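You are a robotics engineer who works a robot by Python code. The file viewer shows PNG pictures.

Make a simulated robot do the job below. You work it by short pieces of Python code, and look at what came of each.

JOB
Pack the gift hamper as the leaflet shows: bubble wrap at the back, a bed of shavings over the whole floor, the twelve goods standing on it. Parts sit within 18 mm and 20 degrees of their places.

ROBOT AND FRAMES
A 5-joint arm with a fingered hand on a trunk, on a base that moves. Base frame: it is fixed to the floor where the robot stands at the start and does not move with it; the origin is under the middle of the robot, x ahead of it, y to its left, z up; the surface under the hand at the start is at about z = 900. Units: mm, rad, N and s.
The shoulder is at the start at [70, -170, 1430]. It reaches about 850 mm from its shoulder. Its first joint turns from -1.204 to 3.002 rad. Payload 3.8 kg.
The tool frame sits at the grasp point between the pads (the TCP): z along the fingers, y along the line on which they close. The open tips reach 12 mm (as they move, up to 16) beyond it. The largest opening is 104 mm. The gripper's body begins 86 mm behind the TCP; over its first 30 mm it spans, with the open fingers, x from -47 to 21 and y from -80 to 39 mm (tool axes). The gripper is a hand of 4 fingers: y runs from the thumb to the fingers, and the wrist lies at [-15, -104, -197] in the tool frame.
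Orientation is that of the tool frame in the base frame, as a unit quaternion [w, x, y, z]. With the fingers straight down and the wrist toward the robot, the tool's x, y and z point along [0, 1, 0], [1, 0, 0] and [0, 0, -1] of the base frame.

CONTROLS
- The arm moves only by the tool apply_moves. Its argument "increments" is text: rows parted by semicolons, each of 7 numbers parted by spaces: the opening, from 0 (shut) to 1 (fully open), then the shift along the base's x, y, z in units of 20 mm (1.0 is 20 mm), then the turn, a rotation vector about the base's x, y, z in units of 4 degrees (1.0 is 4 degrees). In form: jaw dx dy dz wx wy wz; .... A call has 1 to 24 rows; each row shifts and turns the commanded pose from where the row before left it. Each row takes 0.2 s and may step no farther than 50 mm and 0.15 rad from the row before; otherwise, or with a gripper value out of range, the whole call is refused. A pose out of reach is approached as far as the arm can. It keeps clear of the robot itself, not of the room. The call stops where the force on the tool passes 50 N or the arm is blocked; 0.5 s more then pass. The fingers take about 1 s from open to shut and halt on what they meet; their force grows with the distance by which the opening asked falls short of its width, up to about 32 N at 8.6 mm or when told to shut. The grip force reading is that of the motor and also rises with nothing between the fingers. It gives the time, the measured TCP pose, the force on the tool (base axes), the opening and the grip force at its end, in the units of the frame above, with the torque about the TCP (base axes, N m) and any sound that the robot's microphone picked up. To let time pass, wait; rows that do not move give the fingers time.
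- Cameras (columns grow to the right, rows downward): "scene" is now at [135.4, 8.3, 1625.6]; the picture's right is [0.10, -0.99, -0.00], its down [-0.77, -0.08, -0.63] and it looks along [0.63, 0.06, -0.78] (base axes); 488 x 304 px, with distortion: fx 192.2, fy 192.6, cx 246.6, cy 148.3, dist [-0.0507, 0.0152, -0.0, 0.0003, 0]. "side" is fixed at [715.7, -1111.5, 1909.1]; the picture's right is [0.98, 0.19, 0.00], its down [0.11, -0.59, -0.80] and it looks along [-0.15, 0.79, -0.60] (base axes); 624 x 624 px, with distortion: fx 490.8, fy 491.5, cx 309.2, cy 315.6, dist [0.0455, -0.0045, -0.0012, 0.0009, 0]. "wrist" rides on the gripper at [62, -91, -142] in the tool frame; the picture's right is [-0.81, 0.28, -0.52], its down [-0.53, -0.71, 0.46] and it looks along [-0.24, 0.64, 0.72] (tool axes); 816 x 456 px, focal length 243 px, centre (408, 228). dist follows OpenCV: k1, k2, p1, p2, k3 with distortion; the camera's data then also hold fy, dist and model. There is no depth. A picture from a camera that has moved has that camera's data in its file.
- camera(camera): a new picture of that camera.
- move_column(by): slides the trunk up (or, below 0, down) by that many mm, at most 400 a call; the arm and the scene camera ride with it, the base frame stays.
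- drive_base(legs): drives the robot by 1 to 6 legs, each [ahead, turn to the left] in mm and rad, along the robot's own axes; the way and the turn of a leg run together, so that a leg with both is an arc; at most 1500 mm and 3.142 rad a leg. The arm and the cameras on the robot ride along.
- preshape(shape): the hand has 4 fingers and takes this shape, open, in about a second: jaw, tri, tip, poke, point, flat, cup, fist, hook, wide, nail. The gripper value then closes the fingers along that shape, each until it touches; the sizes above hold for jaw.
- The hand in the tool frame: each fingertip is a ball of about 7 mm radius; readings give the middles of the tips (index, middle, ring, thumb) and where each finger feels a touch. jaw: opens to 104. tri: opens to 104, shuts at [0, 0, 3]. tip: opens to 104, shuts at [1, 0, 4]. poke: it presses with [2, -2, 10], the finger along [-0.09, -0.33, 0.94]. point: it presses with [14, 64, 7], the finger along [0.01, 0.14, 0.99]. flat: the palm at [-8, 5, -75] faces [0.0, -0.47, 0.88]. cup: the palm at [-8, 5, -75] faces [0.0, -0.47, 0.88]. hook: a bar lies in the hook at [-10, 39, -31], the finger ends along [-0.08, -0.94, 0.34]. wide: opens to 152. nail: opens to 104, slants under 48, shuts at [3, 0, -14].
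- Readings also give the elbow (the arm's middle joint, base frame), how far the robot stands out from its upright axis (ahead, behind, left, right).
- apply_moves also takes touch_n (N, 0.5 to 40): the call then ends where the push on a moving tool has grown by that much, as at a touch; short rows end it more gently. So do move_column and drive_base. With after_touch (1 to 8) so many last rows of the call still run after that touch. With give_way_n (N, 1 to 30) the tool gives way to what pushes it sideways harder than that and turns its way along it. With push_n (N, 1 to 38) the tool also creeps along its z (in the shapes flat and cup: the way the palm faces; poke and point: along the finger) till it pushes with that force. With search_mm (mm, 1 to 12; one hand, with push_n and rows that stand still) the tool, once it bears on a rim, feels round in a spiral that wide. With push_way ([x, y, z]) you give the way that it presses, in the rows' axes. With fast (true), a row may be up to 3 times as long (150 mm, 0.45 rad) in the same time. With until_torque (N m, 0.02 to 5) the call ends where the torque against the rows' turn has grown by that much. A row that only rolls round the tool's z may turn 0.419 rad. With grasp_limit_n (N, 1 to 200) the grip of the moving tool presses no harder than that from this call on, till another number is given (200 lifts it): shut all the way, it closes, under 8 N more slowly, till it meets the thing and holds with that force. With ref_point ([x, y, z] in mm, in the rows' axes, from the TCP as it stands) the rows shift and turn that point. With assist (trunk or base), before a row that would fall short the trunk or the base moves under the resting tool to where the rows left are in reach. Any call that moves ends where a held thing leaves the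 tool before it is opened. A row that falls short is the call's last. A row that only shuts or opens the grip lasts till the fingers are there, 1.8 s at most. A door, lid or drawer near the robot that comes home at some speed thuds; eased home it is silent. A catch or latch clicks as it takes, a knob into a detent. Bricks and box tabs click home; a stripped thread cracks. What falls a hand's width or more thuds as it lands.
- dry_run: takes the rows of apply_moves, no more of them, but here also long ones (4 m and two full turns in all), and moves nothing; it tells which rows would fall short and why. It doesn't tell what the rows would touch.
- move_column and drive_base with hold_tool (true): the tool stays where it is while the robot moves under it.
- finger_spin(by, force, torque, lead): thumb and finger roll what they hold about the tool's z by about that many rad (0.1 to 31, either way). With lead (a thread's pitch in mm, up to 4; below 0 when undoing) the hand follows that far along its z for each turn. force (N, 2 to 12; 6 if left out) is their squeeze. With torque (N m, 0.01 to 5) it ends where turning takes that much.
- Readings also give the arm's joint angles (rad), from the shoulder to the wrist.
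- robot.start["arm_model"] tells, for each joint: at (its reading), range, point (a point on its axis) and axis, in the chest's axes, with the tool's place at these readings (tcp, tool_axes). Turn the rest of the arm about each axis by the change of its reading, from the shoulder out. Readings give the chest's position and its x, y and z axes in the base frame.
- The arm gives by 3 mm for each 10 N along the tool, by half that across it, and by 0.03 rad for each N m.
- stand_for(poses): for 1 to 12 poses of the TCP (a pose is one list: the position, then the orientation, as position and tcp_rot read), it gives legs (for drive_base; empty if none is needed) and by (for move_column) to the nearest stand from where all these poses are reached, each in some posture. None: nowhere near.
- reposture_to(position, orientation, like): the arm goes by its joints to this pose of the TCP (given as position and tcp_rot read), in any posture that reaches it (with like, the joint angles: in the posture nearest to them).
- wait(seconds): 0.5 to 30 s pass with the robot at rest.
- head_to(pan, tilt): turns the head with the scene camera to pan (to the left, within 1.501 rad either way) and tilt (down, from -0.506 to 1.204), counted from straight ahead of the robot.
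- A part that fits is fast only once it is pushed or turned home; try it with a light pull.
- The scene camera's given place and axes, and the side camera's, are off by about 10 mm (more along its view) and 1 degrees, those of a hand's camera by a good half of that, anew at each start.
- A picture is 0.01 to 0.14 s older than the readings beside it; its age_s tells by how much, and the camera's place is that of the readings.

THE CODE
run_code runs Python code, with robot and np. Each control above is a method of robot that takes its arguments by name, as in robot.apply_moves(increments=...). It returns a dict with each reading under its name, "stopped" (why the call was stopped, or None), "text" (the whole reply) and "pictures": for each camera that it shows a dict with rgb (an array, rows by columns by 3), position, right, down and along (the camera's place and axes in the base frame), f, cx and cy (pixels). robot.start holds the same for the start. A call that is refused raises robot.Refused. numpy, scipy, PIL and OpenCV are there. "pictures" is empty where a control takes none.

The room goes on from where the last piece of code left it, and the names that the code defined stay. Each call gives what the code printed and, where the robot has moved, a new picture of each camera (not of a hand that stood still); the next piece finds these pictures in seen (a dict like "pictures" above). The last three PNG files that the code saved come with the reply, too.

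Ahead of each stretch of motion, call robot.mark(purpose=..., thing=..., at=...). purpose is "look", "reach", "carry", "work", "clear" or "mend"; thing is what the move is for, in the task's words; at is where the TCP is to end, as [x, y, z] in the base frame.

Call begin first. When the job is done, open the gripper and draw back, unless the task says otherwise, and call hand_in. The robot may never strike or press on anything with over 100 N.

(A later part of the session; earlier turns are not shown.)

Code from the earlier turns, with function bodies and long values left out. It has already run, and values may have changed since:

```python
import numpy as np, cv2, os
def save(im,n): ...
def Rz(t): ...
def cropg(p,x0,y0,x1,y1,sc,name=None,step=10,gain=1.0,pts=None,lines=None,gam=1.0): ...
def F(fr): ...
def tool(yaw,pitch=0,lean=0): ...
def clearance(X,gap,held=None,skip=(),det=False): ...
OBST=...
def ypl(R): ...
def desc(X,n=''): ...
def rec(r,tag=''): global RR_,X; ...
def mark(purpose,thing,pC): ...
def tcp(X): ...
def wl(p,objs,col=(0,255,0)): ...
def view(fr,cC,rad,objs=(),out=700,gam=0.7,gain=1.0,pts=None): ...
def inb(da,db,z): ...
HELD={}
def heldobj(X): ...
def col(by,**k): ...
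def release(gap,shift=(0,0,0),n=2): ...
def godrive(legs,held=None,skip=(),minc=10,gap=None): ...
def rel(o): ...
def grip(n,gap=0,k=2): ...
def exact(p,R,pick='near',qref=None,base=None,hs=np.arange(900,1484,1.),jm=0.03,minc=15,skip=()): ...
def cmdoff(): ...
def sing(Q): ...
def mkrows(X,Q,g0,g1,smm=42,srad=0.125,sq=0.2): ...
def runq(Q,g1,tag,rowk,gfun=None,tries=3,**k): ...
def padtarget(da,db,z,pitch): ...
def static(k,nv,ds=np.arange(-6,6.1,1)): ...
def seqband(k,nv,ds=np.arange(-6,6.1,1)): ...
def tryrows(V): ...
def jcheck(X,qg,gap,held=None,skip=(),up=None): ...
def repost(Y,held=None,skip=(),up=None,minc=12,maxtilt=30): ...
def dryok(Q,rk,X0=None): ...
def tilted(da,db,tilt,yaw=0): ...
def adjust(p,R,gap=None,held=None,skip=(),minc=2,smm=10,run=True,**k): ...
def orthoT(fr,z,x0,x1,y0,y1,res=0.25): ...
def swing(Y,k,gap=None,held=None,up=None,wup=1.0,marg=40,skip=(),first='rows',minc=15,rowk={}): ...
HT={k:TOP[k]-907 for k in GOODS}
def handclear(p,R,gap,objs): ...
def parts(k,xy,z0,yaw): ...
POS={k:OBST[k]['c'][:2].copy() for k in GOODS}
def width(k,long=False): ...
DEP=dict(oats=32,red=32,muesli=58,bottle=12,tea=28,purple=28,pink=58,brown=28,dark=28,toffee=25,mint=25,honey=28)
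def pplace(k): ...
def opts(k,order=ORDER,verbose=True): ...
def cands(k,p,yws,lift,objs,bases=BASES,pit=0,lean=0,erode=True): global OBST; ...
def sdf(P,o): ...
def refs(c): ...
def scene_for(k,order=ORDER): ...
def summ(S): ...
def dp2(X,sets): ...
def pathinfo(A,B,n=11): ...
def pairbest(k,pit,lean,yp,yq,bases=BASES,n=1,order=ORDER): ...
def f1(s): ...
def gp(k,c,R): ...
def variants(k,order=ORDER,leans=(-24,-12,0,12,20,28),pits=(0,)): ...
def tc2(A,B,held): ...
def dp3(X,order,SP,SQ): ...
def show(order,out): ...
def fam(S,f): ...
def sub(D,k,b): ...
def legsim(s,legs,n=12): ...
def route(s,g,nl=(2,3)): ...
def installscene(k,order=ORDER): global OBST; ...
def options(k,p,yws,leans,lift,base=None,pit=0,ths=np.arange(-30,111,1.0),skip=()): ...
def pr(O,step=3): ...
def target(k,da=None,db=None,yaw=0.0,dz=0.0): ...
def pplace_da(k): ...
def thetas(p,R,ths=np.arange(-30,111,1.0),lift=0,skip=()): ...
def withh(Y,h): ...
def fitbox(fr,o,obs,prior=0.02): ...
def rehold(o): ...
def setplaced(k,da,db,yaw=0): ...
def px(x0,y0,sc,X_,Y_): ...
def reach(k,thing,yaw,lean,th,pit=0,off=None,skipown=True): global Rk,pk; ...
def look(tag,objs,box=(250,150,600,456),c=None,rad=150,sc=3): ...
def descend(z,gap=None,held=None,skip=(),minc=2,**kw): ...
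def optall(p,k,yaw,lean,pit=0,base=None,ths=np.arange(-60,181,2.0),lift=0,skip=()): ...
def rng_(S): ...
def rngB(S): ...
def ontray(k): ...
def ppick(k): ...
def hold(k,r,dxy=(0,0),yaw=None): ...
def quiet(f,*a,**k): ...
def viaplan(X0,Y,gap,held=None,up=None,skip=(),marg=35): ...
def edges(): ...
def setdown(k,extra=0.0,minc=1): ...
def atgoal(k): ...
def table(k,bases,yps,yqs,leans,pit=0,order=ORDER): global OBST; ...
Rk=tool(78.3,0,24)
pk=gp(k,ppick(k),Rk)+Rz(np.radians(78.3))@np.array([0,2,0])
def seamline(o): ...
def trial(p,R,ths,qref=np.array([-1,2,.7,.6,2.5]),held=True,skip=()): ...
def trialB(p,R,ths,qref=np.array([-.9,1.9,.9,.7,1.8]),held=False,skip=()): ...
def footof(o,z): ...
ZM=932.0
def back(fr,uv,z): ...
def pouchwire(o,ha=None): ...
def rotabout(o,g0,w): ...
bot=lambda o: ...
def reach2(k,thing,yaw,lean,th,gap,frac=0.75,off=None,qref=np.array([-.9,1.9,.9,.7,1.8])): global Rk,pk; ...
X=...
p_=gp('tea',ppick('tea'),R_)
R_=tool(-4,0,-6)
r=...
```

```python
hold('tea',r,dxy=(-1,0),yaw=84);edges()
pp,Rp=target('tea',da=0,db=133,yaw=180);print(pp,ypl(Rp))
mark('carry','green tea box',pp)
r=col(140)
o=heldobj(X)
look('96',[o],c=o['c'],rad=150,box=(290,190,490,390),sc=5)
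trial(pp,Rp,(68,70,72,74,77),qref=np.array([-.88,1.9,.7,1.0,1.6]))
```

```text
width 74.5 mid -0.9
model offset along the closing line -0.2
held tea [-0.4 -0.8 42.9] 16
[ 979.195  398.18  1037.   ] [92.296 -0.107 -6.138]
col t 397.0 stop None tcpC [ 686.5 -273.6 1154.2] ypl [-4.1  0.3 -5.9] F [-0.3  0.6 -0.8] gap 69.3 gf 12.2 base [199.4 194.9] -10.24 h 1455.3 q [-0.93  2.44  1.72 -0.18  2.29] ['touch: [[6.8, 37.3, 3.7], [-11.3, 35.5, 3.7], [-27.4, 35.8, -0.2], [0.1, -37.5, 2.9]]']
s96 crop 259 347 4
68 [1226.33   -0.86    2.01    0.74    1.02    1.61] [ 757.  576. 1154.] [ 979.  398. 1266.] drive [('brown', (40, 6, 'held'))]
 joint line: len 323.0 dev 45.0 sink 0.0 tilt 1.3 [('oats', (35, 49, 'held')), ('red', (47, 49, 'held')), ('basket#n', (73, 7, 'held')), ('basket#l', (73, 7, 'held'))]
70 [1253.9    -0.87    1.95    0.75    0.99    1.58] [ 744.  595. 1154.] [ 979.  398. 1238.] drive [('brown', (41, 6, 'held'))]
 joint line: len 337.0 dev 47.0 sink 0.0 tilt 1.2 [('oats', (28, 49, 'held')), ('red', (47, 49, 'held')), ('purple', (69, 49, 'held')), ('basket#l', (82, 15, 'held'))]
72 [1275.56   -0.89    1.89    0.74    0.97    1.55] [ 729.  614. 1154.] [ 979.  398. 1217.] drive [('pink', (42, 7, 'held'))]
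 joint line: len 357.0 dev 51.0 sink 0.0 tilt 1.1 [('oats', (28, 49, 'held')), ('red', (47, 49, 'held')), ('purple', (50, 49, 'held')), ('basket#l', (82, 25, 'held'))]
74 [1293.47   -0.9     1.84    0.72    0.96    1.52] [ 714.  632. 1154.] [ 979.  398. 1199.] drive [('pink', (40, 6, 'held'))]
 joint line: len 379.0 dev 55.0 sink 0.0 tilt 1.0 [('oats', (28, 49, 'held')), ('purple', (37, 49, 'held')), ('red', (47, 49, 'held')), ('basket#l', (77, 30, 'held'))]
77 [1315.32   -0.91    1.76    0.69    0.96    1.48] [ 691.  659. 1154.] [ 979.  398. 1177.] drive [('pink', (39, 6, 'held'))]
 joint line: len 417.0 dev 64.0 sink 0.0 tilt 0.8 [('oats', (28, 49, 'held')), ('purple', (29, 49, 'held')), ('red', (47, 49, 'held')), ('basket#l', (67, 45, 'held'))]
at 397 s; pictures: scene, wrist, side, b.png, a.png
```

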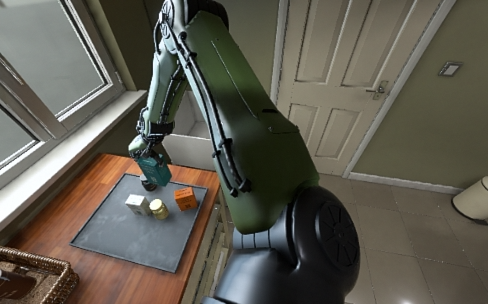

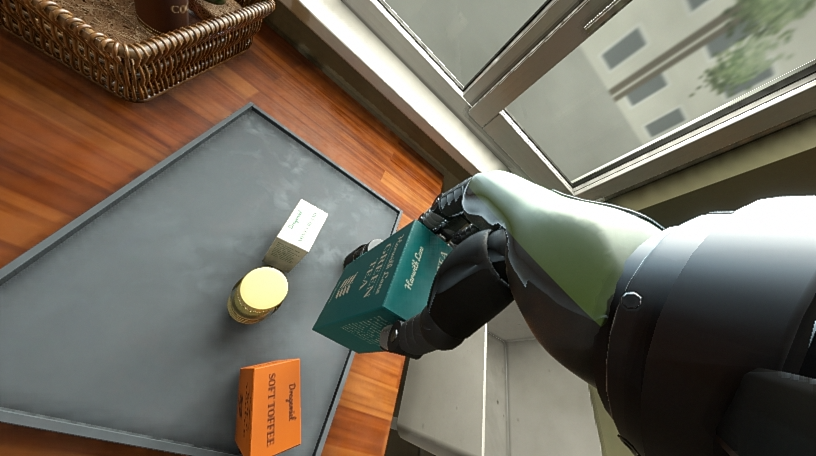

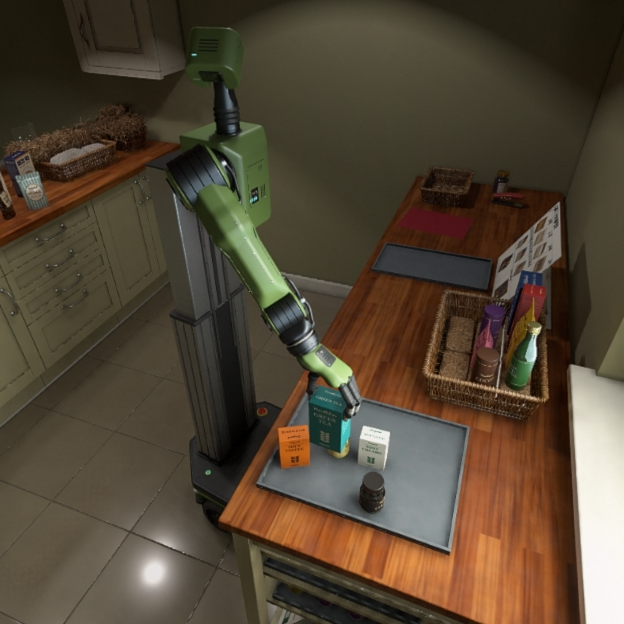

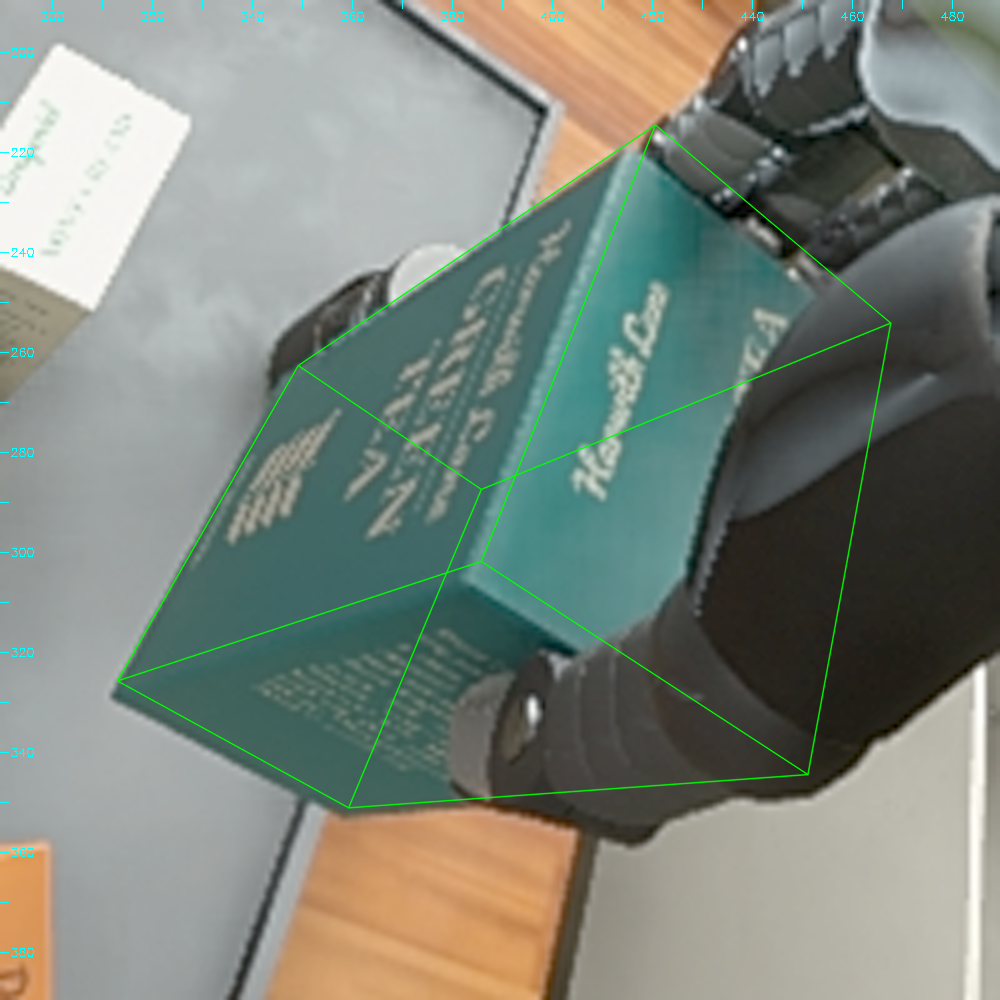

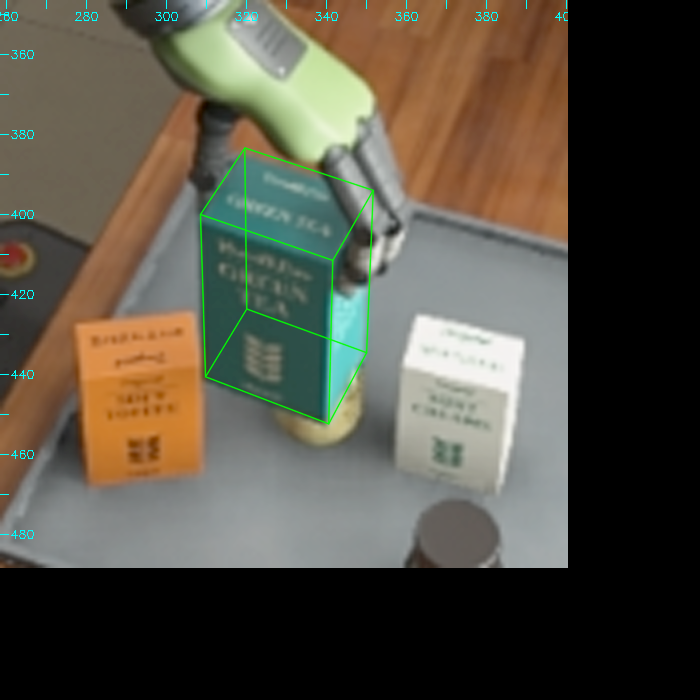

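```python
n=fitbox('w96',heldobj(X),[((1,-1,1),(415.5,219)),((1,1,1),(382,305.5)),((1,1,-1),(311.8,328.8)),((-1,1,-1),(359,352.8))],prior=0.3)
n['R']=Rz(np.radians(84.5));rehold(n);edges()
pp,Rp=target('tea',da=0,db=132,yaw=179);print(pp,ypl(Rp),handclear(pp,Rp,81,OBST))
godrive([[0,np.radians(70)-X[2]]],held=HELD['S'])
Y=exact(pp,Rp,qref=np.array([-.88,1.9,.7,1.0,1.6]),minc=3);desc(Y,'over')
repost(Y,held=HELD['S'],up=HELD['up'],minc=12)
o=heldobj(X);print(rel(o))
look('97',[o,footof(o,ZM),OBST['purple'],OBST['oats']],c=o['c']-[0,0,100],rad=240)
```

```text
w96 shift [-1.  -0.8 -4.7] turn [-0.5  0.3  0.8] res 0.7
held tea [-0.8 -1.8 47.7] 16
[ 978.423  397.785 1041.769] [90.964  0.465 -5.972] (8.6, 'purple', 16)
 drive [[0.0, 1.4]] a max 199.0 [('basket#n', (38, 5, 'held')), ('basket#l', (38, 10, 'held')), ('basket#r', (38, 5, 'held'))]
drive t 401.0 stop None tcpC [ 740.1  600.3 1153.5] ypl [76.8  0.4 -6. ] F [ 0.4 -0.1 -0.2] gap 68.9 gf 11.6 base [200.4 194.3] 70.59 h 1454.7 q [-0.93  2.44  1.72 -0.18  2.29] ['touch: [[7.5, 37.1, 4.0], [-10.9, 37.3, 3.5], [-27.8, 37.7, -0.1], [0.4, -37.0, 3.2]]']
over base [200. 194.] 70.6 h 1276.0 q [-0.87  1.92  0.78  0.93  1.57] tcp [ 978.4  397.6 1041.8] ypl [91.   0.5 -6. ] elbow [ 720.  199. 1327.]
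 joint line: len 338.0 dev 47.0 sink 0.0 tilt 1.4 [('oats', (28, 49, 'held')), ('red', (46, 49, 'held')), ('purple', (49, 49, 'held')), ('basket#l', (74, 21, 'held'))]
repost t 403.9 stop None tcpC [ 977.5  397.2 1220.7] ypl [90.9  0.5 -5.8] F [ 0.9 -0.3 -0.5] gap 67.8 gf 12.5 base [198.9 194.8] 70.54 h 1454.5 q [-0.87  1.92  0.78  0.93  1.58] ['touch: [[5.9, 37.0, 3.9], [-11.0, 37.3, 3.9], [-27.9, 37.2, 1.0], [0.4, -37.3, 3.1]]']
   off by [-0.9 -0.4  0.2] [-0.    0.   -0.    0.    0.01]
(array([  -1. ,  131.4, 1173.3]), array([  0.2,   0. , 178.6]))
s97 crop 416 212 4
at 404 s; pictures: scene, wrist, side, b.png, a.png
```

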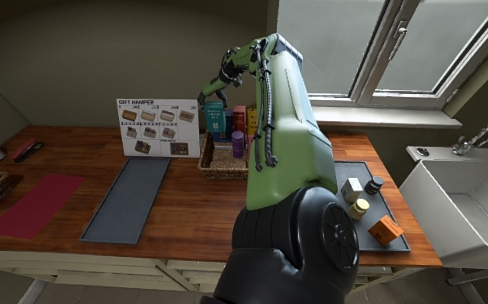

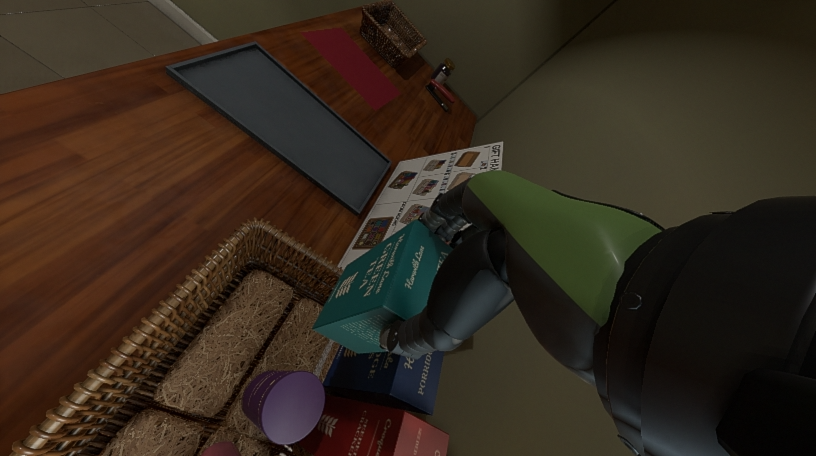

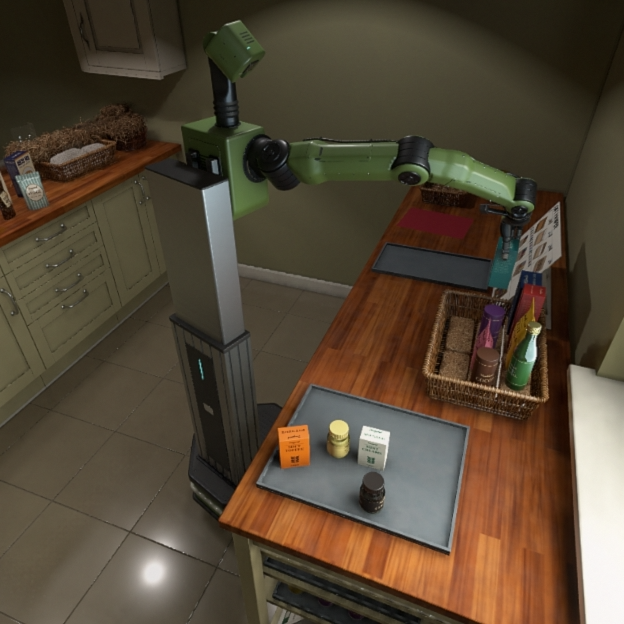

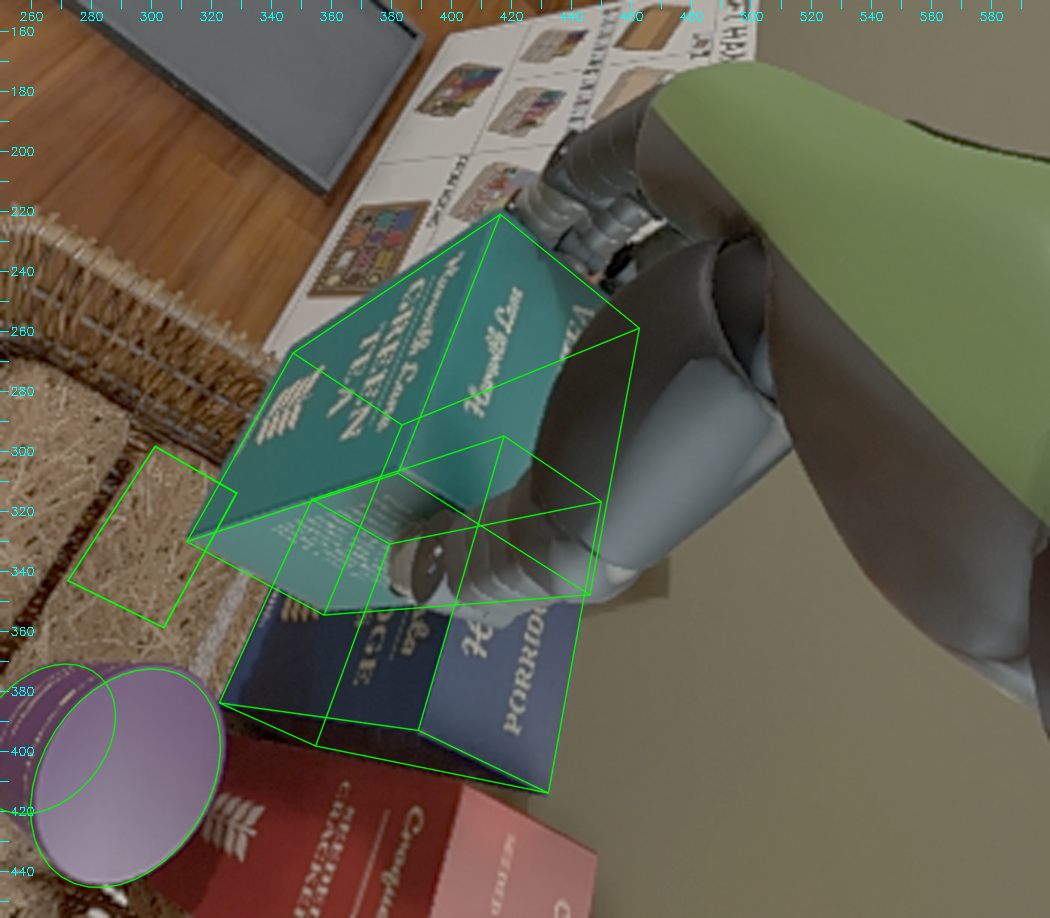

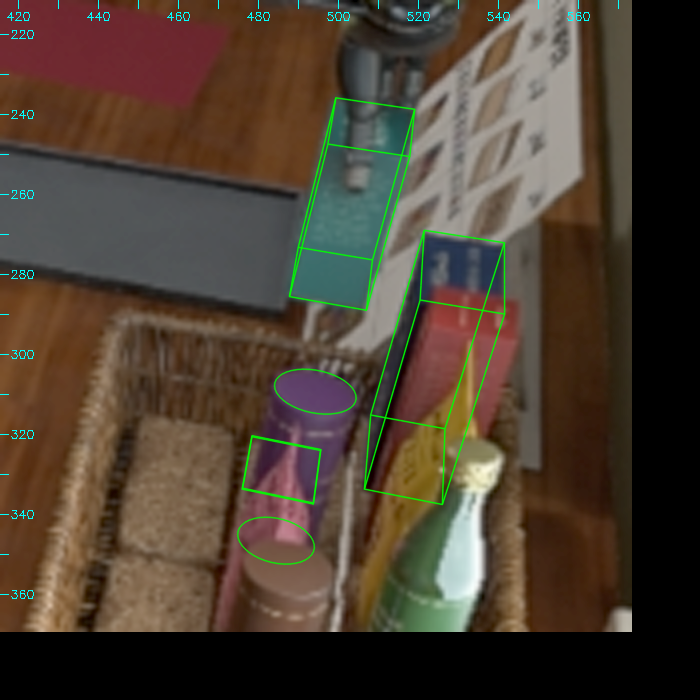

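```python
r=setdown('tea',extra=-4.0,minc=4)
o=heldobj(X)
for g in (80,84): print(g,clearance(np.linspace(X,withh(X,X[3]+120),10),g,None,(),True)[:3])
look('98',[o,OBST['purple'],OBST['oats']],c=o['c'],rad=200)
```

```text
down [('purple', (15, 12, 'hand16')), ('basket#L', (20, 13, 'held')), ('bw2', (20, 13, 'held')), ('oats', (23, 13, 'hand20'))]
col t 406.4 stop None tcpC [ 977.2  398.1 1038.8] ypl [90.8  0.5 -5.8] F [0.3 0.3 0.2] gap 67.7 gf 12.2 base [199.4 194.8] 70.55 h 1274.0 q [-0.87  1.92  0.78  0.93  1.58] ['touch: [[5.8, 36.4, 4.1], [-11.4, 37.0, 3.9], [-27.8, 37.1, 0.1], [0.0, -37.7, 3.1]]']
bottom 929.0 (array([ -1.3, 132.3, 991.4]), array([  0.1,   0. , 178.7])) Fz 0.2
80 [('purple', (10, 0, 'hand16')), ('oats', (24, 0, 'hand20')), ('basket#l', (31, 0, 'hand0'))]
84 [('purple', (8, 0, 'hand16')), ('oats', (24, 0, 'hand20')), ('basket#l', (29, 0, 'hand0'))]
s98 crop 425 249 5
at 406 s; pictures: scene, wrist, side, b.png, a.png
```

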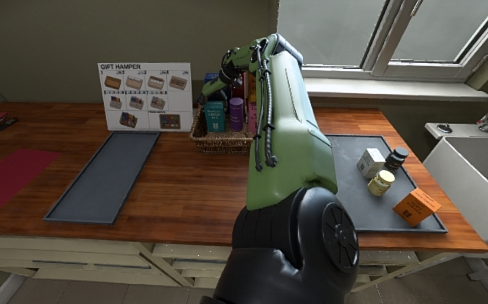

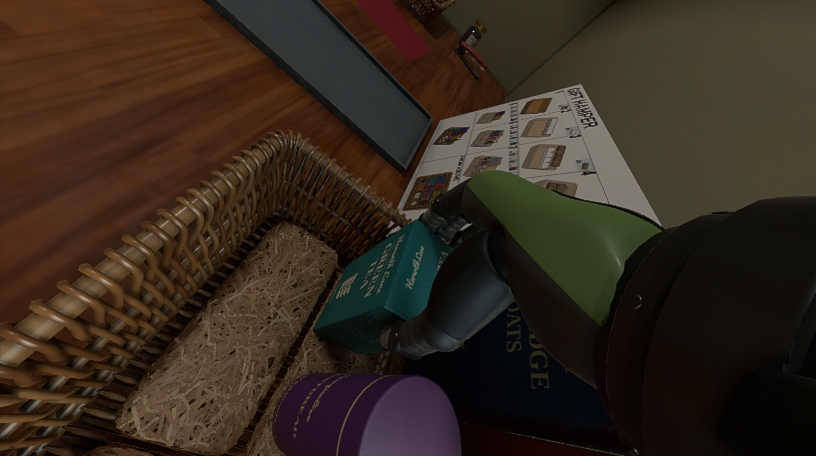

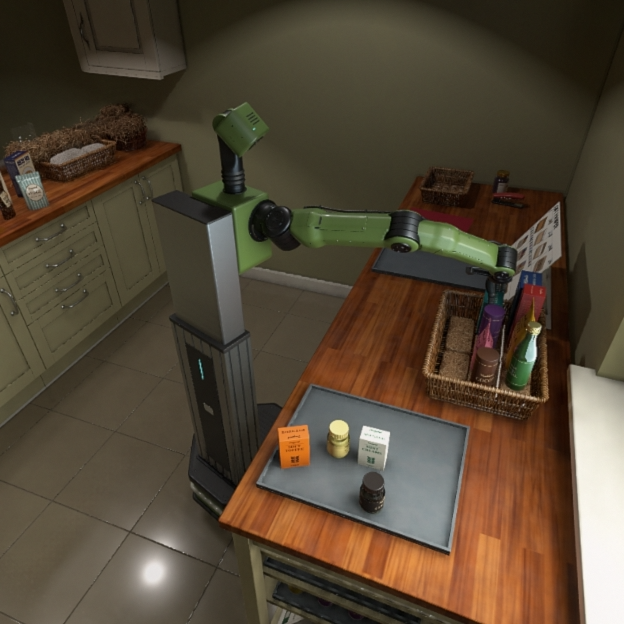

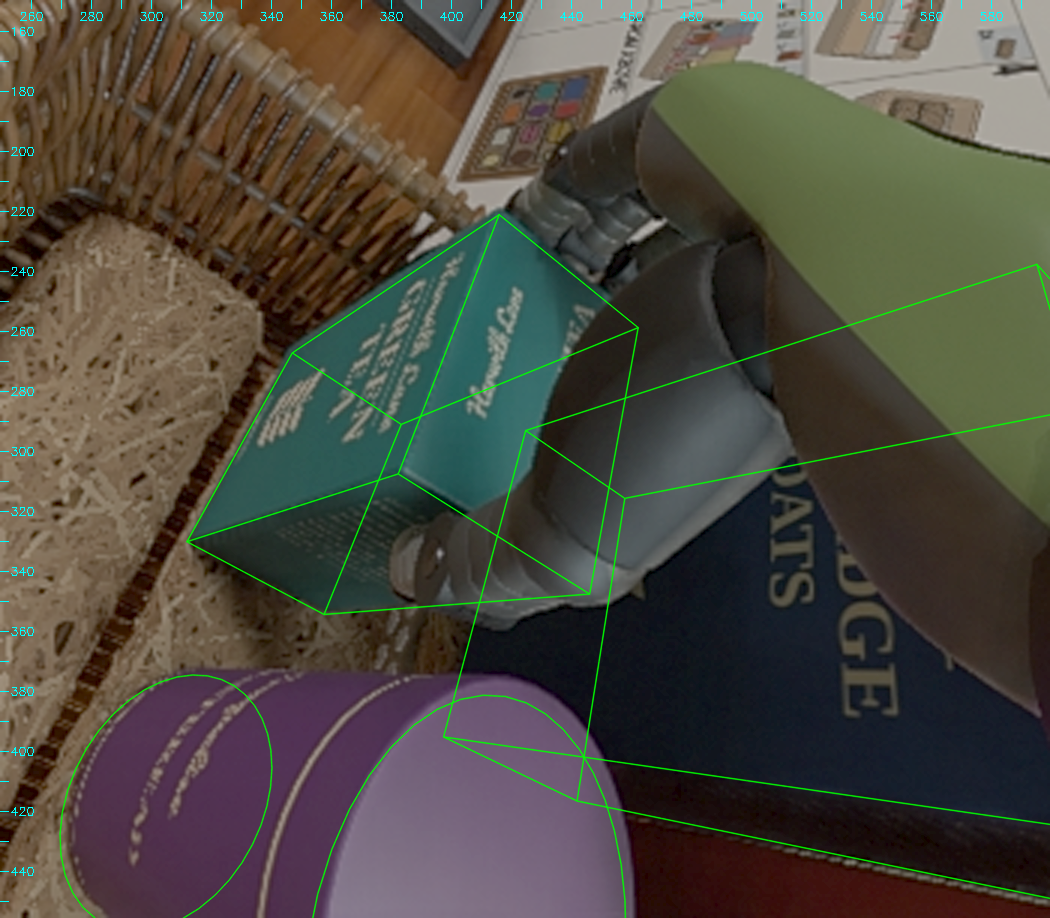

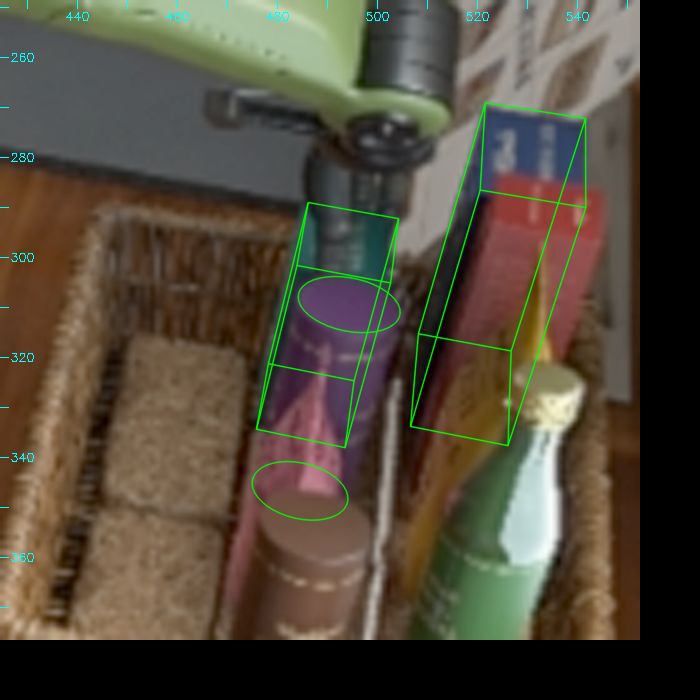

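```python
r=col(-2)
mark('clear','green tea box',tcp(X)+[0,0,150])
release(81)
HELD.clear();HT['tea']=122.0;setplaced('tea',-1,132,-1.3)
col(150)
look('99',[OBST['tea'],OBST['purple'],OBST['oats']],c=OBST['tea']['c'],rad=200)
p=F('w95');c0=POS['honey']
rings=[np.c_[c0[0]+r_*np.cos(np.linspace(0,6.29,30)),c0[1]+r_*np.sin(np.linspace(0,6.29,30)),np.full(30,907+z_)] for r_,z_ in ((26.5,0),(26.5,50),(23.5,70),(23.5,86))]
save(cropg(p,235,200,350,315,8,gam=0.8,lines=wl(p,rings)),'c.png')
save(view('s99',np.r_[c0,950],75,rings,gam=0.9),'a.png')
```

```text
col t 407.0 stop None tcpC [ 977.1  398.2 1038.4] ypl [90.8  0.5 -5.9] F [-0.5 -0.2  4.6] gap 67.3 gf 12.2 base [198.5 194.4] 70.54 h 1270.7 q [-0.87  1.92  0.78  0.94  1.58] ['touch: [[6.4, 36.1, 3.9], [-11.0, 36.3, 4.7], [-27.6, 37.5, -0.8], [0.4, -36.4, 2.3]]']
open t 409.0 stop None tcpC [ 977.6  397.2 1039.4] ypl [90.7  0.4 -5.7] F [0.  0.  1.1] gap 81.1 gf 0.0 base [198.5 193.9] 70.54 h 1270.8 q [-0.87  1.92  0.77  0.94  1.58] ['mean force: [0.08, -0.03, 0.31]', "joints allow a turn about the tool's z of: [0.0, 0.0]"]
col t 411.3 stop None tcpC [ 980.2  398.  1187.7] ypl [90.8  0.4 -5.6] F [ 0.2 -0.5  0.6] gap 81.2 gf 0.1 base [202.1 194.2] 70.54 h 1417.5 q [-0.87  1.92  0.77  0.95  1.58] []
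s99 crop 426 249 5
s99 crop 309 409 11
at 411 s; pictures: scene, wrist, side, b.png, c.png, a.png
```

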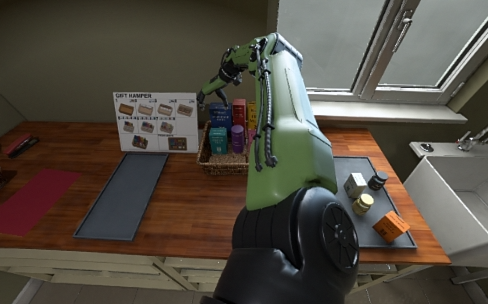

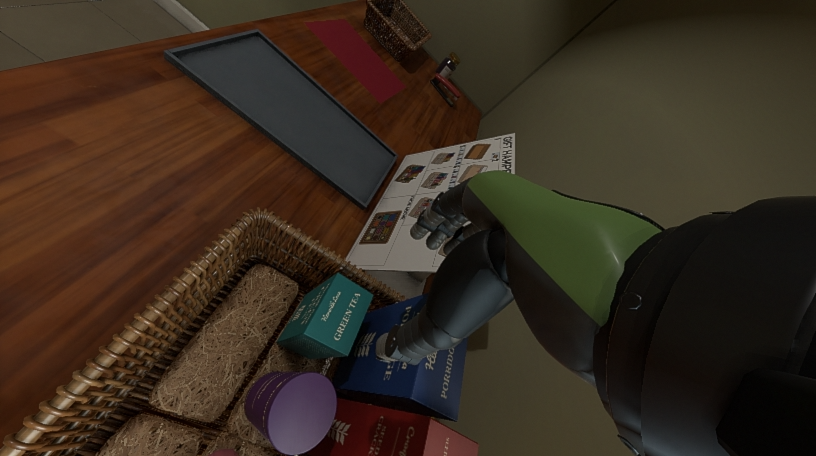

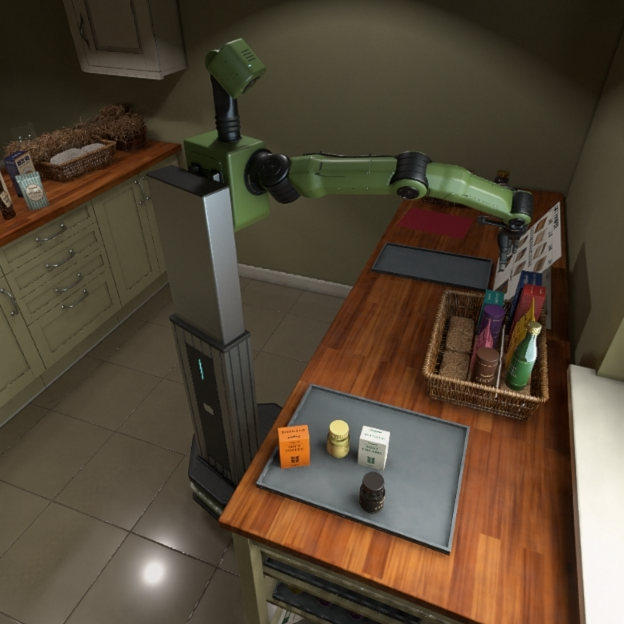

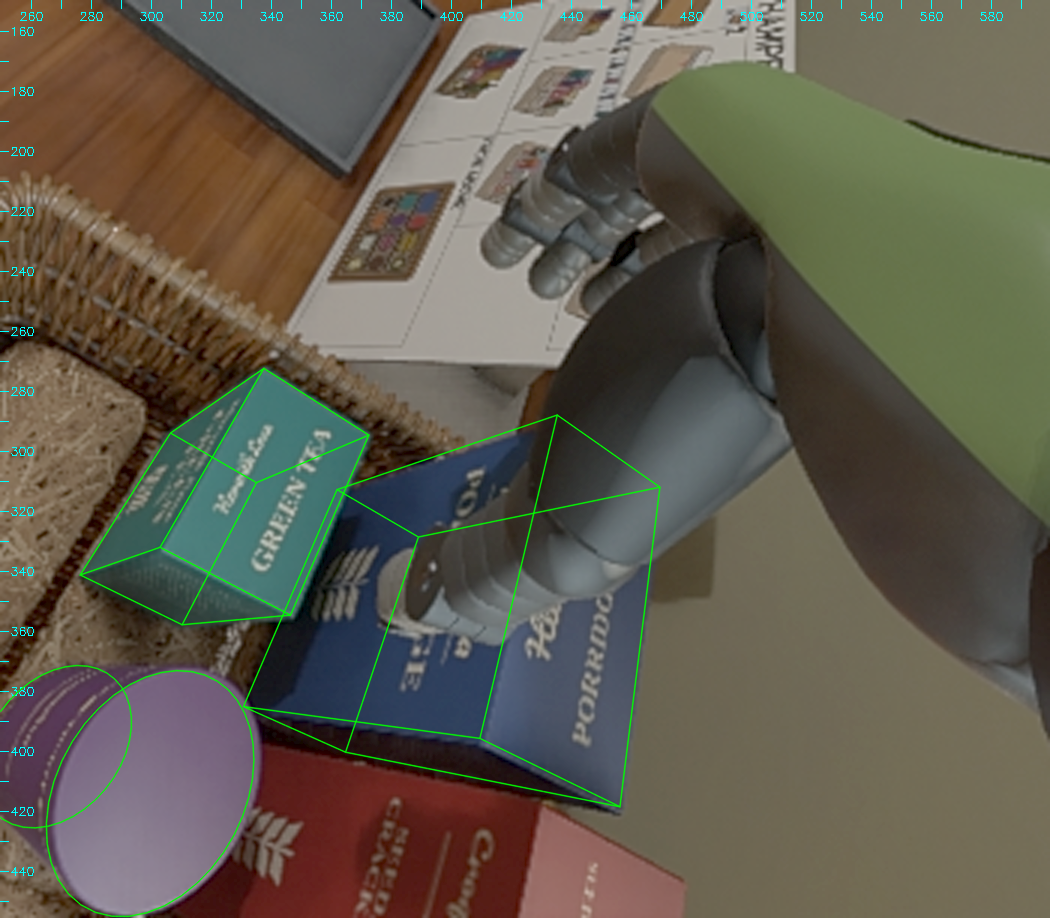

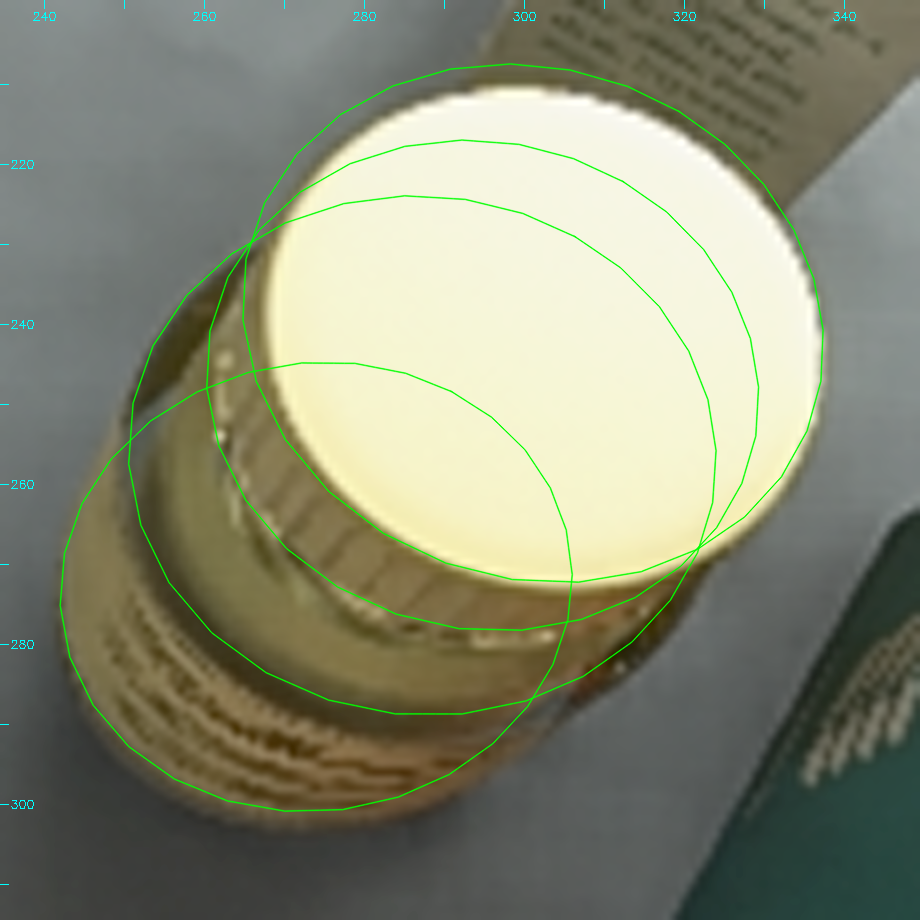

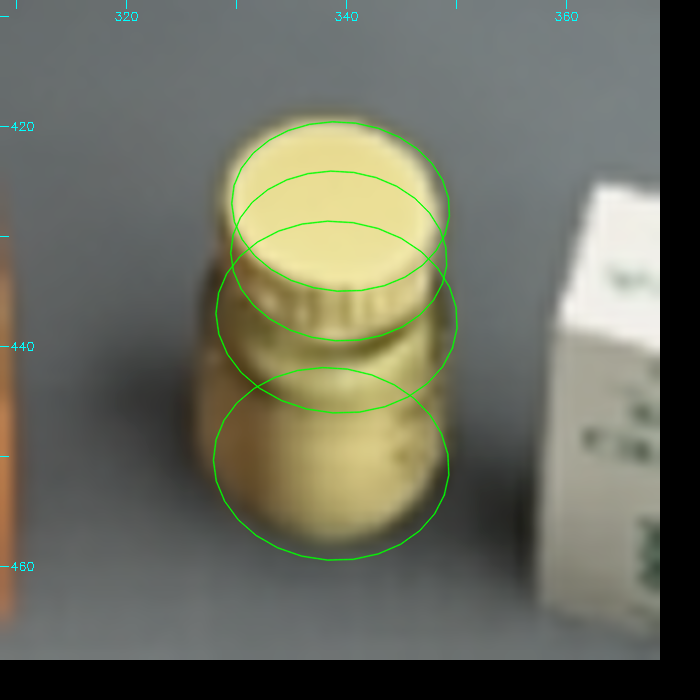

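```python
def survey(k,deps,picks,places,da,db,gpick,gplace):
    rest={k_:v for k_,v in OBST.items() if k_ not in(k,k+'#t')};d0=DEP[k]
    for dep in deps:
        DEP[k]=dep
        for (yw,ln) in picks:
            R_=tool(yw,0,ln);p_=gp(k,ppick(k),R_);S=thetas(p_,R_,skip=(k,k+'#t'))
            print(dep,'pick',yw,ln,handclear(p_,R_,gpick,rest),(np.degrees(S[[0,-1],2]).round(),S[[0,len(S)//2,-1],3:].round(2).tolist()) if len(S) else None)
        for (yw,ln) in places:
            R2=tool(yw+.7,0,ln);p2=gp(k,inb(da,db,ZM+HT[k]-dep),R2);S=thetas(p2,R2,skip=(k,k+'#t'))
            print(dep,'   place',yw,ln,handclear(p2,R2,gplace,rest),(np.degrees(S[[0,-1],2]).round(),S[[0,len(S)//2,-1],3:].round(2).tolist()) if len(S) else None)
    DEP[k]=d0
survey('honey',(9,38),[(60,0),(75,0),(75,-5)],[(85,0),(90,0),(95,0),(90,-5)],-75,-135,81,62)
print({k_:(v['c'].round(),v['h'].round()) for k_,v in OBST.items() if k_.startswith('basket') or k_.startswith('p')})
```

```text
9 pick 60 0 (10.7, 'mint', 10) (array([-5., 34.]), [[1138.57, -0.59, 2.33, 1.53, 0.9, 1.5], [1360.11, -0.95, 1.9, 1.47, 0.62, 1.16], [1483.36, -1.05, 1.3, 1.1, 0.74, 0.92]])
9 pick 75 0 (24.2, 'mint', 10) (array([-3., 63.]), [[1134.3, -0.64, 2.34, 1.4, 1.12, 1.29], [1370.24, -1.03, 1.88, 1.33, 0.83, 0.96], [1471.57, -1.05, 0.86, 0.35, 1.39, 0.68]])
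9 pick 75 -5 (24.5, 'mint', 10) (array([-4., 38.]), [[1020.34, -0.44, 2.41, 1.35, 1.27, 1.38], [1369.44, -0.99, 1.88, 1.41, 0.73, 0.89], [1482.56, -1.09, 1.26, 1.02, 0.88, 0.67]])
9    place 85 0 (10.0, 'pink', 11) (array([36., 83.]), [[1144.6, -0.69, 2.24, 1.11, 1.09, 1.59], [1376.89, -0.95, 1.72, 1.03, 0.86, 1.26], [1447.48, -0.94, 1.13, 0.36, 1.24, 1.09]])
9    place 90 0 (14.2, 'pink', 11) (array([37., 82.]), [[1128.53, -0.69, 2.24, 1.03, 1.21, 1.54], [1365.0, -0.96, 1.74, 0.99, 0.95, 1.21], [1430.72, -0.97, 1.17, 0.37, 1.3, 1.05]])
9    place 95 0 (18.6, 'pink', 11) (array([39., 81.]), [[1165.67, -0.75, 2.19, 1.01, 1.22, 1.42], [1358.22, -0.98, 1.74, 0.94, 1.04, 1.15], [1413.49, -1.0, 1.22, 0.37, 1.36, 1.0]])
9    place 90 -5 (15.1, 'pink', 11) (array([35., 84.]), [[1028.9, -0.57, 2.35, 0.96, 1.31, 1.6], [1387.15, -0.95, 1.7, 1.07, 0.81, 1.13], [1461.24, -0.92, 1.09, 0.36, 1.22, 0.94]])
38 pick 60 0 (10.7, 'mint', 10) (array([-5., 45.]), [[989.33, -0.42, 2.43, 1.39, 1.16, 1.65], [1365.71, -0.99, 1.77, 1.41, 0.62, 1.1], [1482.48, -1.03, 1.08, 0.86, 0.89, 0.86]])
38 pick 75 0 (22.1, 'mint', 13) (array([-3., 63.]), [[1016.13, -0.51, 2.4, 1.31, 1.31, 1.4], [1347.54, -1.04, 1.86, 1.32, 0.83, 0.95], [1442.56, -1.05, 0.86, 0.35, 1.39, 0.68]])
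38 pick 75 -5 (24.0, 'toffee', 18) (array([-4., 62.]), [[991.34, -0.44, 2.41, 1.35, 1.27, 1.38], [1427.98, -1.09, 1.46, 1.17, 0.8, 0.72], [1469.13, -0.99, 0.83, 0.35, 1.31, 0.59]])
38    place 85 0 (8.5, 'pink', 12) (array([36., 83.]), [[1002.27, -0.59, 2.34, 0.91, 1.35, 1.71], [1347.87, -0.95, 1.72, 1.03, 0.86, 1.26], [1418.48, -0.94, 1.13, 0.36, 1.24, 1.09]])
38    place 90 0 (12.9, 'pink', 12) (array([37., 82.]), [[1099.53, -0.69, 2.24, 1.03, 1.21, 1.54], [1335.99, -0.96, 1.74, 0.99, 0.95, 1.21], [1401.74, -0.97, 1.17, 0.37, 1.3, 1.05]])
38    place 95 0 (17.5, 'pink', 12) (array([39., 81.]), [[1136.67, -0.75, 2.19, 1.01, 1.22, 1.42], [1323.35, -0.97, 1.77, 0.95, 1.04, 1.16], [1384.49, -1.0, 1.22, 0.37, 1.36, 1.0]])
38    place 90 -5 (15.1, 'pink', 11) (array([35., 84.]), [[1113.0, -0.67, 2.26, 1.15, 1.05, 1.48], [1358.13, -0.95, 1.7, 1.07, 0.81, 1.13], [1432.26, -0.92, 1.09, 0.36, 1.22, 0.94]])
{'basket#N': (array([852., 263., 951.]), array([  4., 205.,  50.])), 'basket#F': (array([1120.,  266.,  951.]), array([  4., 205.,  50.])), 'basket#L': (array([983., 462., 951.]), array([142.,   4.,  50.])), 'basket#R': (array([988.,  67., 951.]), array([142.,   4.,  50.])), 'basket#n': (array([838., 263., 999.]), array([  7., 218.,   7.])), 'basket#f': (array([1134.,  266.,  999.]), array([  7., 218.,   7.])), 'basket#l': (array([983., 476., 999.]), array([154.,   7.,   7.])), 'basket#r': (array([988.,  52., 999.]), array([154.,   7.,   7.])), 'pBR': (array([1071.,  178.,  956.]), array([37., 86., 11.])), 'pBL': (array([1070.,  356.,  956.]), array([37., 86., 11.])), 'pMR': (array([993., 177., 920.]), array([37., 86., 11.])), 'pML': (array([993., 352., 920.]), array([37., 86., 11.])), 'pFR': (array([912., 171., 920.]), array([37., 88., 11.])), 'pFL': (array([910., 356., 920.]),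 array([37., 88., 11.])), 'pink': (array([978., 216., 979.]), array([24., 40., 47.])), 'pink#t': (array([ 978.,  216., 1050.]), array([13., 40., 25.])), 'purple': (array([ 986.,  304., 1001.]), array([28., 28., 69.]))}
at 411 s; pictures: none, as the robot has not moved
```

```python
k='honey';DEP['honey']=38;POS['honey']=POS['honey']+[-0.8,0];OBST.update(ontray('honey'))
reach('honey','honey jar',72,-2,17)
print(pk)
look('100',[OBST['honey'],OBST['honey#t'],OBST['toffee'],OBST['mint']],c=OBST['honey']['c'],rad=180)
```

```text
drive [[0.0, -0.93]] a max 202.0 [('bottle#t', (17, 5, 'hand10')), ('red', (24, 2, 'hand10')), ('muesli#t', (26, 4, 'hand10'))]
drive t 414.3 stop None tcpC [ 824.9 -314.5 1190.7] ypl [36.9  0.5 -5.6] F [ 0.4 -0.2 -0.6] gap 81.2 gf 0.0 base [200.3 193.5] 16.75 h 1419.8 q [-0.87  1.92  0.77  0.95  1.58] []
pick base [200. 193.] 16.7 h 1371.0 q [-1.04  1.76  1.33  0.75  0.92] tcp [ 674.6 -194.1  957.9] ypl [72. -0. -2.] elbow [ 478. -248. 1378.]
 joint line: len 271.0 dev 20.0 sink 0.0 tilt None [('mint', (10, 45, 'hand10')), ('honey#t', (18, 46, 'hand0')), ('toffee', (26, 49, 'hand16')), ('honey', (26, 49, 'hand5'))]
Traceback (most recent call last):
  File "code224", line 2, in <module>
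    reach('honey','honey jar',72,-2,17)
    ~~~~~^^^^^^^^^^^^^^^^^^^^^^^^^^^^^^
  File "code151", line 10, in reach
    Y=exact(pk,Rk,qref=np.array([-.9,1.9,.9,.7,1.8]),skip=sk);desc(Y,'pick');return repost(Y)
                                                                                    ~~~~~~^^^
  File "code85", line 9, in repost
    if c<minc or dev>185 or sink>42 or (tilt is not None and tilt>maxtilt): raise Exception('joint line not run')
                                                                            ^^^^^^^^^^^^^^^^^^^^^^^^^^^^^^^^^^^^^
Exception: joint line not run
at 414 s; pictures: scene, wrist, side
```

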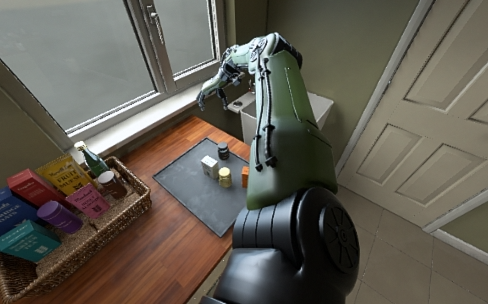

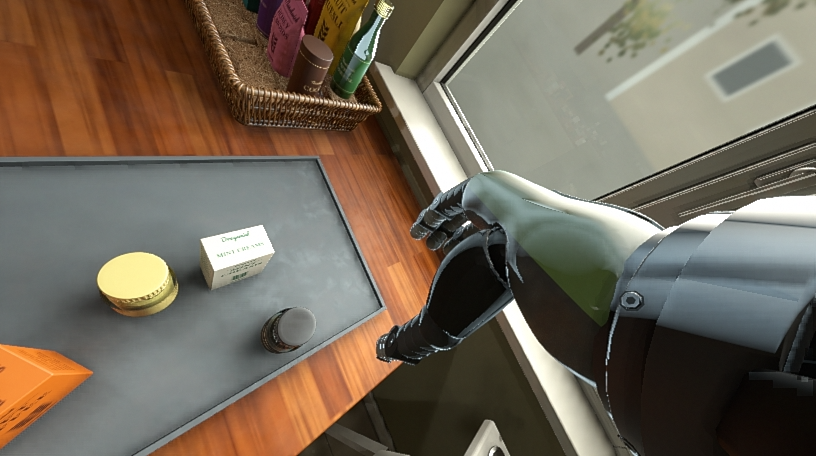

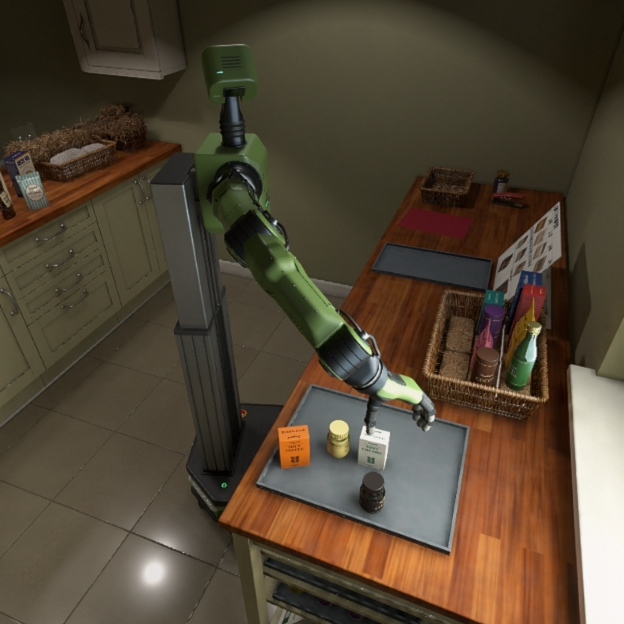

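```python
trial(pk,Rk,(5,7,9,11),qref=np.array([-.9,2,1.4,.8,1.1]),held=False,skip=('honey','honey#t'))
OB=[OBST['honey'],OBST['honey#t'],OBST['toffee'],OBST['mint'],OBST['dark'],OBST['dark#t']]
look('100',OB,box=(0,200,350,456))
```

```text
5 [1284.32   -0.91    2.05    1.45    0.78    1.07] [ 708. -431. 1191.] [ 675. -194. 1093.] drive [('dark#t', (187, 4, 'hand0'))]
 joint line: len 263.0 dev 21.0 sink 0.0 tilt None [('toffee', (83, 49, 'hand15')), ('mint', (90, 46, 'hand5')), ('honey#t', (92, 49, 'hand5')), ('honey', (107, 49, 'hand5'))]
7 [1303.69   -0.94    2.      1.43    0.77    1.04] [ 730. -413. 1191.] [ 675. -194. 1074.] drive [('dark#t', (187, 5, 'hand0'))]
 joint line: len 258.0 dev 20.0 sink 0.0 tilt None [('toffee', (66, 49, 'hand15')), ('mint', (72, 47, 'hand10')), ('honey#t', (74, 49, 'hand5')), ('honey', (88, 49, 'hand5'))]
9 [1320.65   -0.97    1.95    1.41    0.76    1.01] [ 751. -394. 1191.] [ 675. -194. 1057.] drive [('dark#t', (187, 7, 'hand0'))]
 joint line: len 256.0 dev 19.0 sink 0.0 tilt None [('toffee', (51, 49, 'hand15')), ('mint', (56, 47, 'hand10')), ('honey#t', (58, 49, 'hand5')), ('honey', (72, 49, 'hand5'))]
11 [1335.73   -0.99    1.9     1.39    0.75    0.98] [ 771. -374. 1191.] [ 675. -194. 1042.] drive [('dark#t', (187, 9, 'hand0'))]
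 joint line: len 256.0 dev 19.0 sink 0.0 tilt None [('toffee', (40, 49, 'hand15')), ('mint', (42, 47, 'hand10')), ('honey#t', (44, 49, 'hand5')), ('honey', (58, 49, 'hand5'))]
at 414 s; pictures: b.png
```

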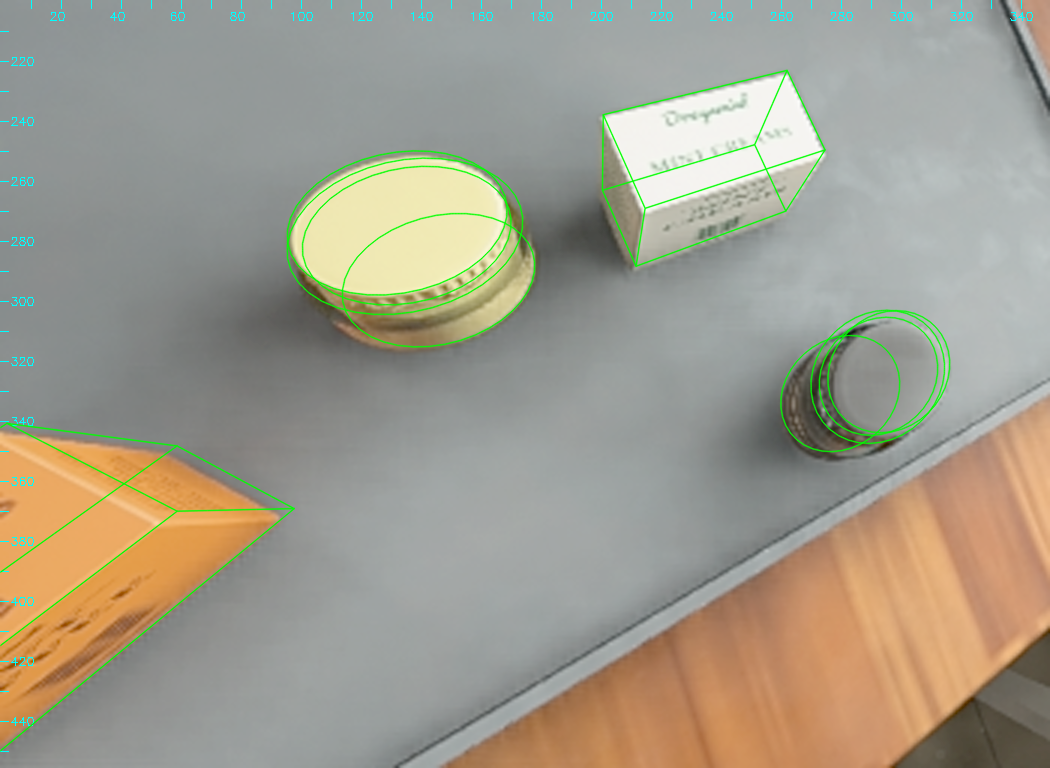

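```python
reach('honey','honey jar',72,-2,9.5)
print(pk)
look('101',[OBST['honey'],OBST['honey#t'],OBST['toffee'],OBST['mint']],c=OBST['honey']['c'],rad=180)
```

```text
drive [[0.0, -0.13]] a max 200.0 [('dark#t', (187, 7, 'hand0')), ('mint', (199, 0, 'hand0')), ('dark', (203, 7, 'hand0'))]
drive t 415.7 stop None tcpC [ 754.9 -389.7 1190.2] ypl [29.7  0.6 -5.8] F [-0.  -1.1 -0.4] gap 81.2 gf 0.0 base [199.5 193. ] 9.5 h 1419.2 q [-0.87  1.92  0.77  0.95  1.59] []
pick base [199. 193.] 9.5 h 1324.0 q [-0.97  1.94  1.41  0.75  1.  ] tcp [ 674.6 -194.1  957.9] ypl [72. -0. -2.] elbow [ 464. -256. 1368.]
 joint line: len 255.0 dev 19.0 sink 0.0 tilt None [('toffee', (48, 49, 'hand15')), ('mint', (52, 47, 'hand10')), ('honey#t', (54, 49, 'hand5')), ('honey', (69, 49, 'hand5'))]
repost t 418.1 stop None tcpC [ 675.4 -194.4 1053.6] ypl [72.1  0.  -2. ] F [ 0.6 -0.9  0. ] gap 81.2 gf 0.0 base [199.5 194.1] 9.5 h 1418.0 q [-0.97  1.94  1.4   0.76  1.  ] []
   off by [ 0.8 -0.3  0.1] [ 0.    0.   -0.01  0.01  0.  ]
[ 674.739 -193.923  957.842]
s101 crop 265 368 4
at 418 s; pictures: scene, wrist, side, b.png, a.png
```

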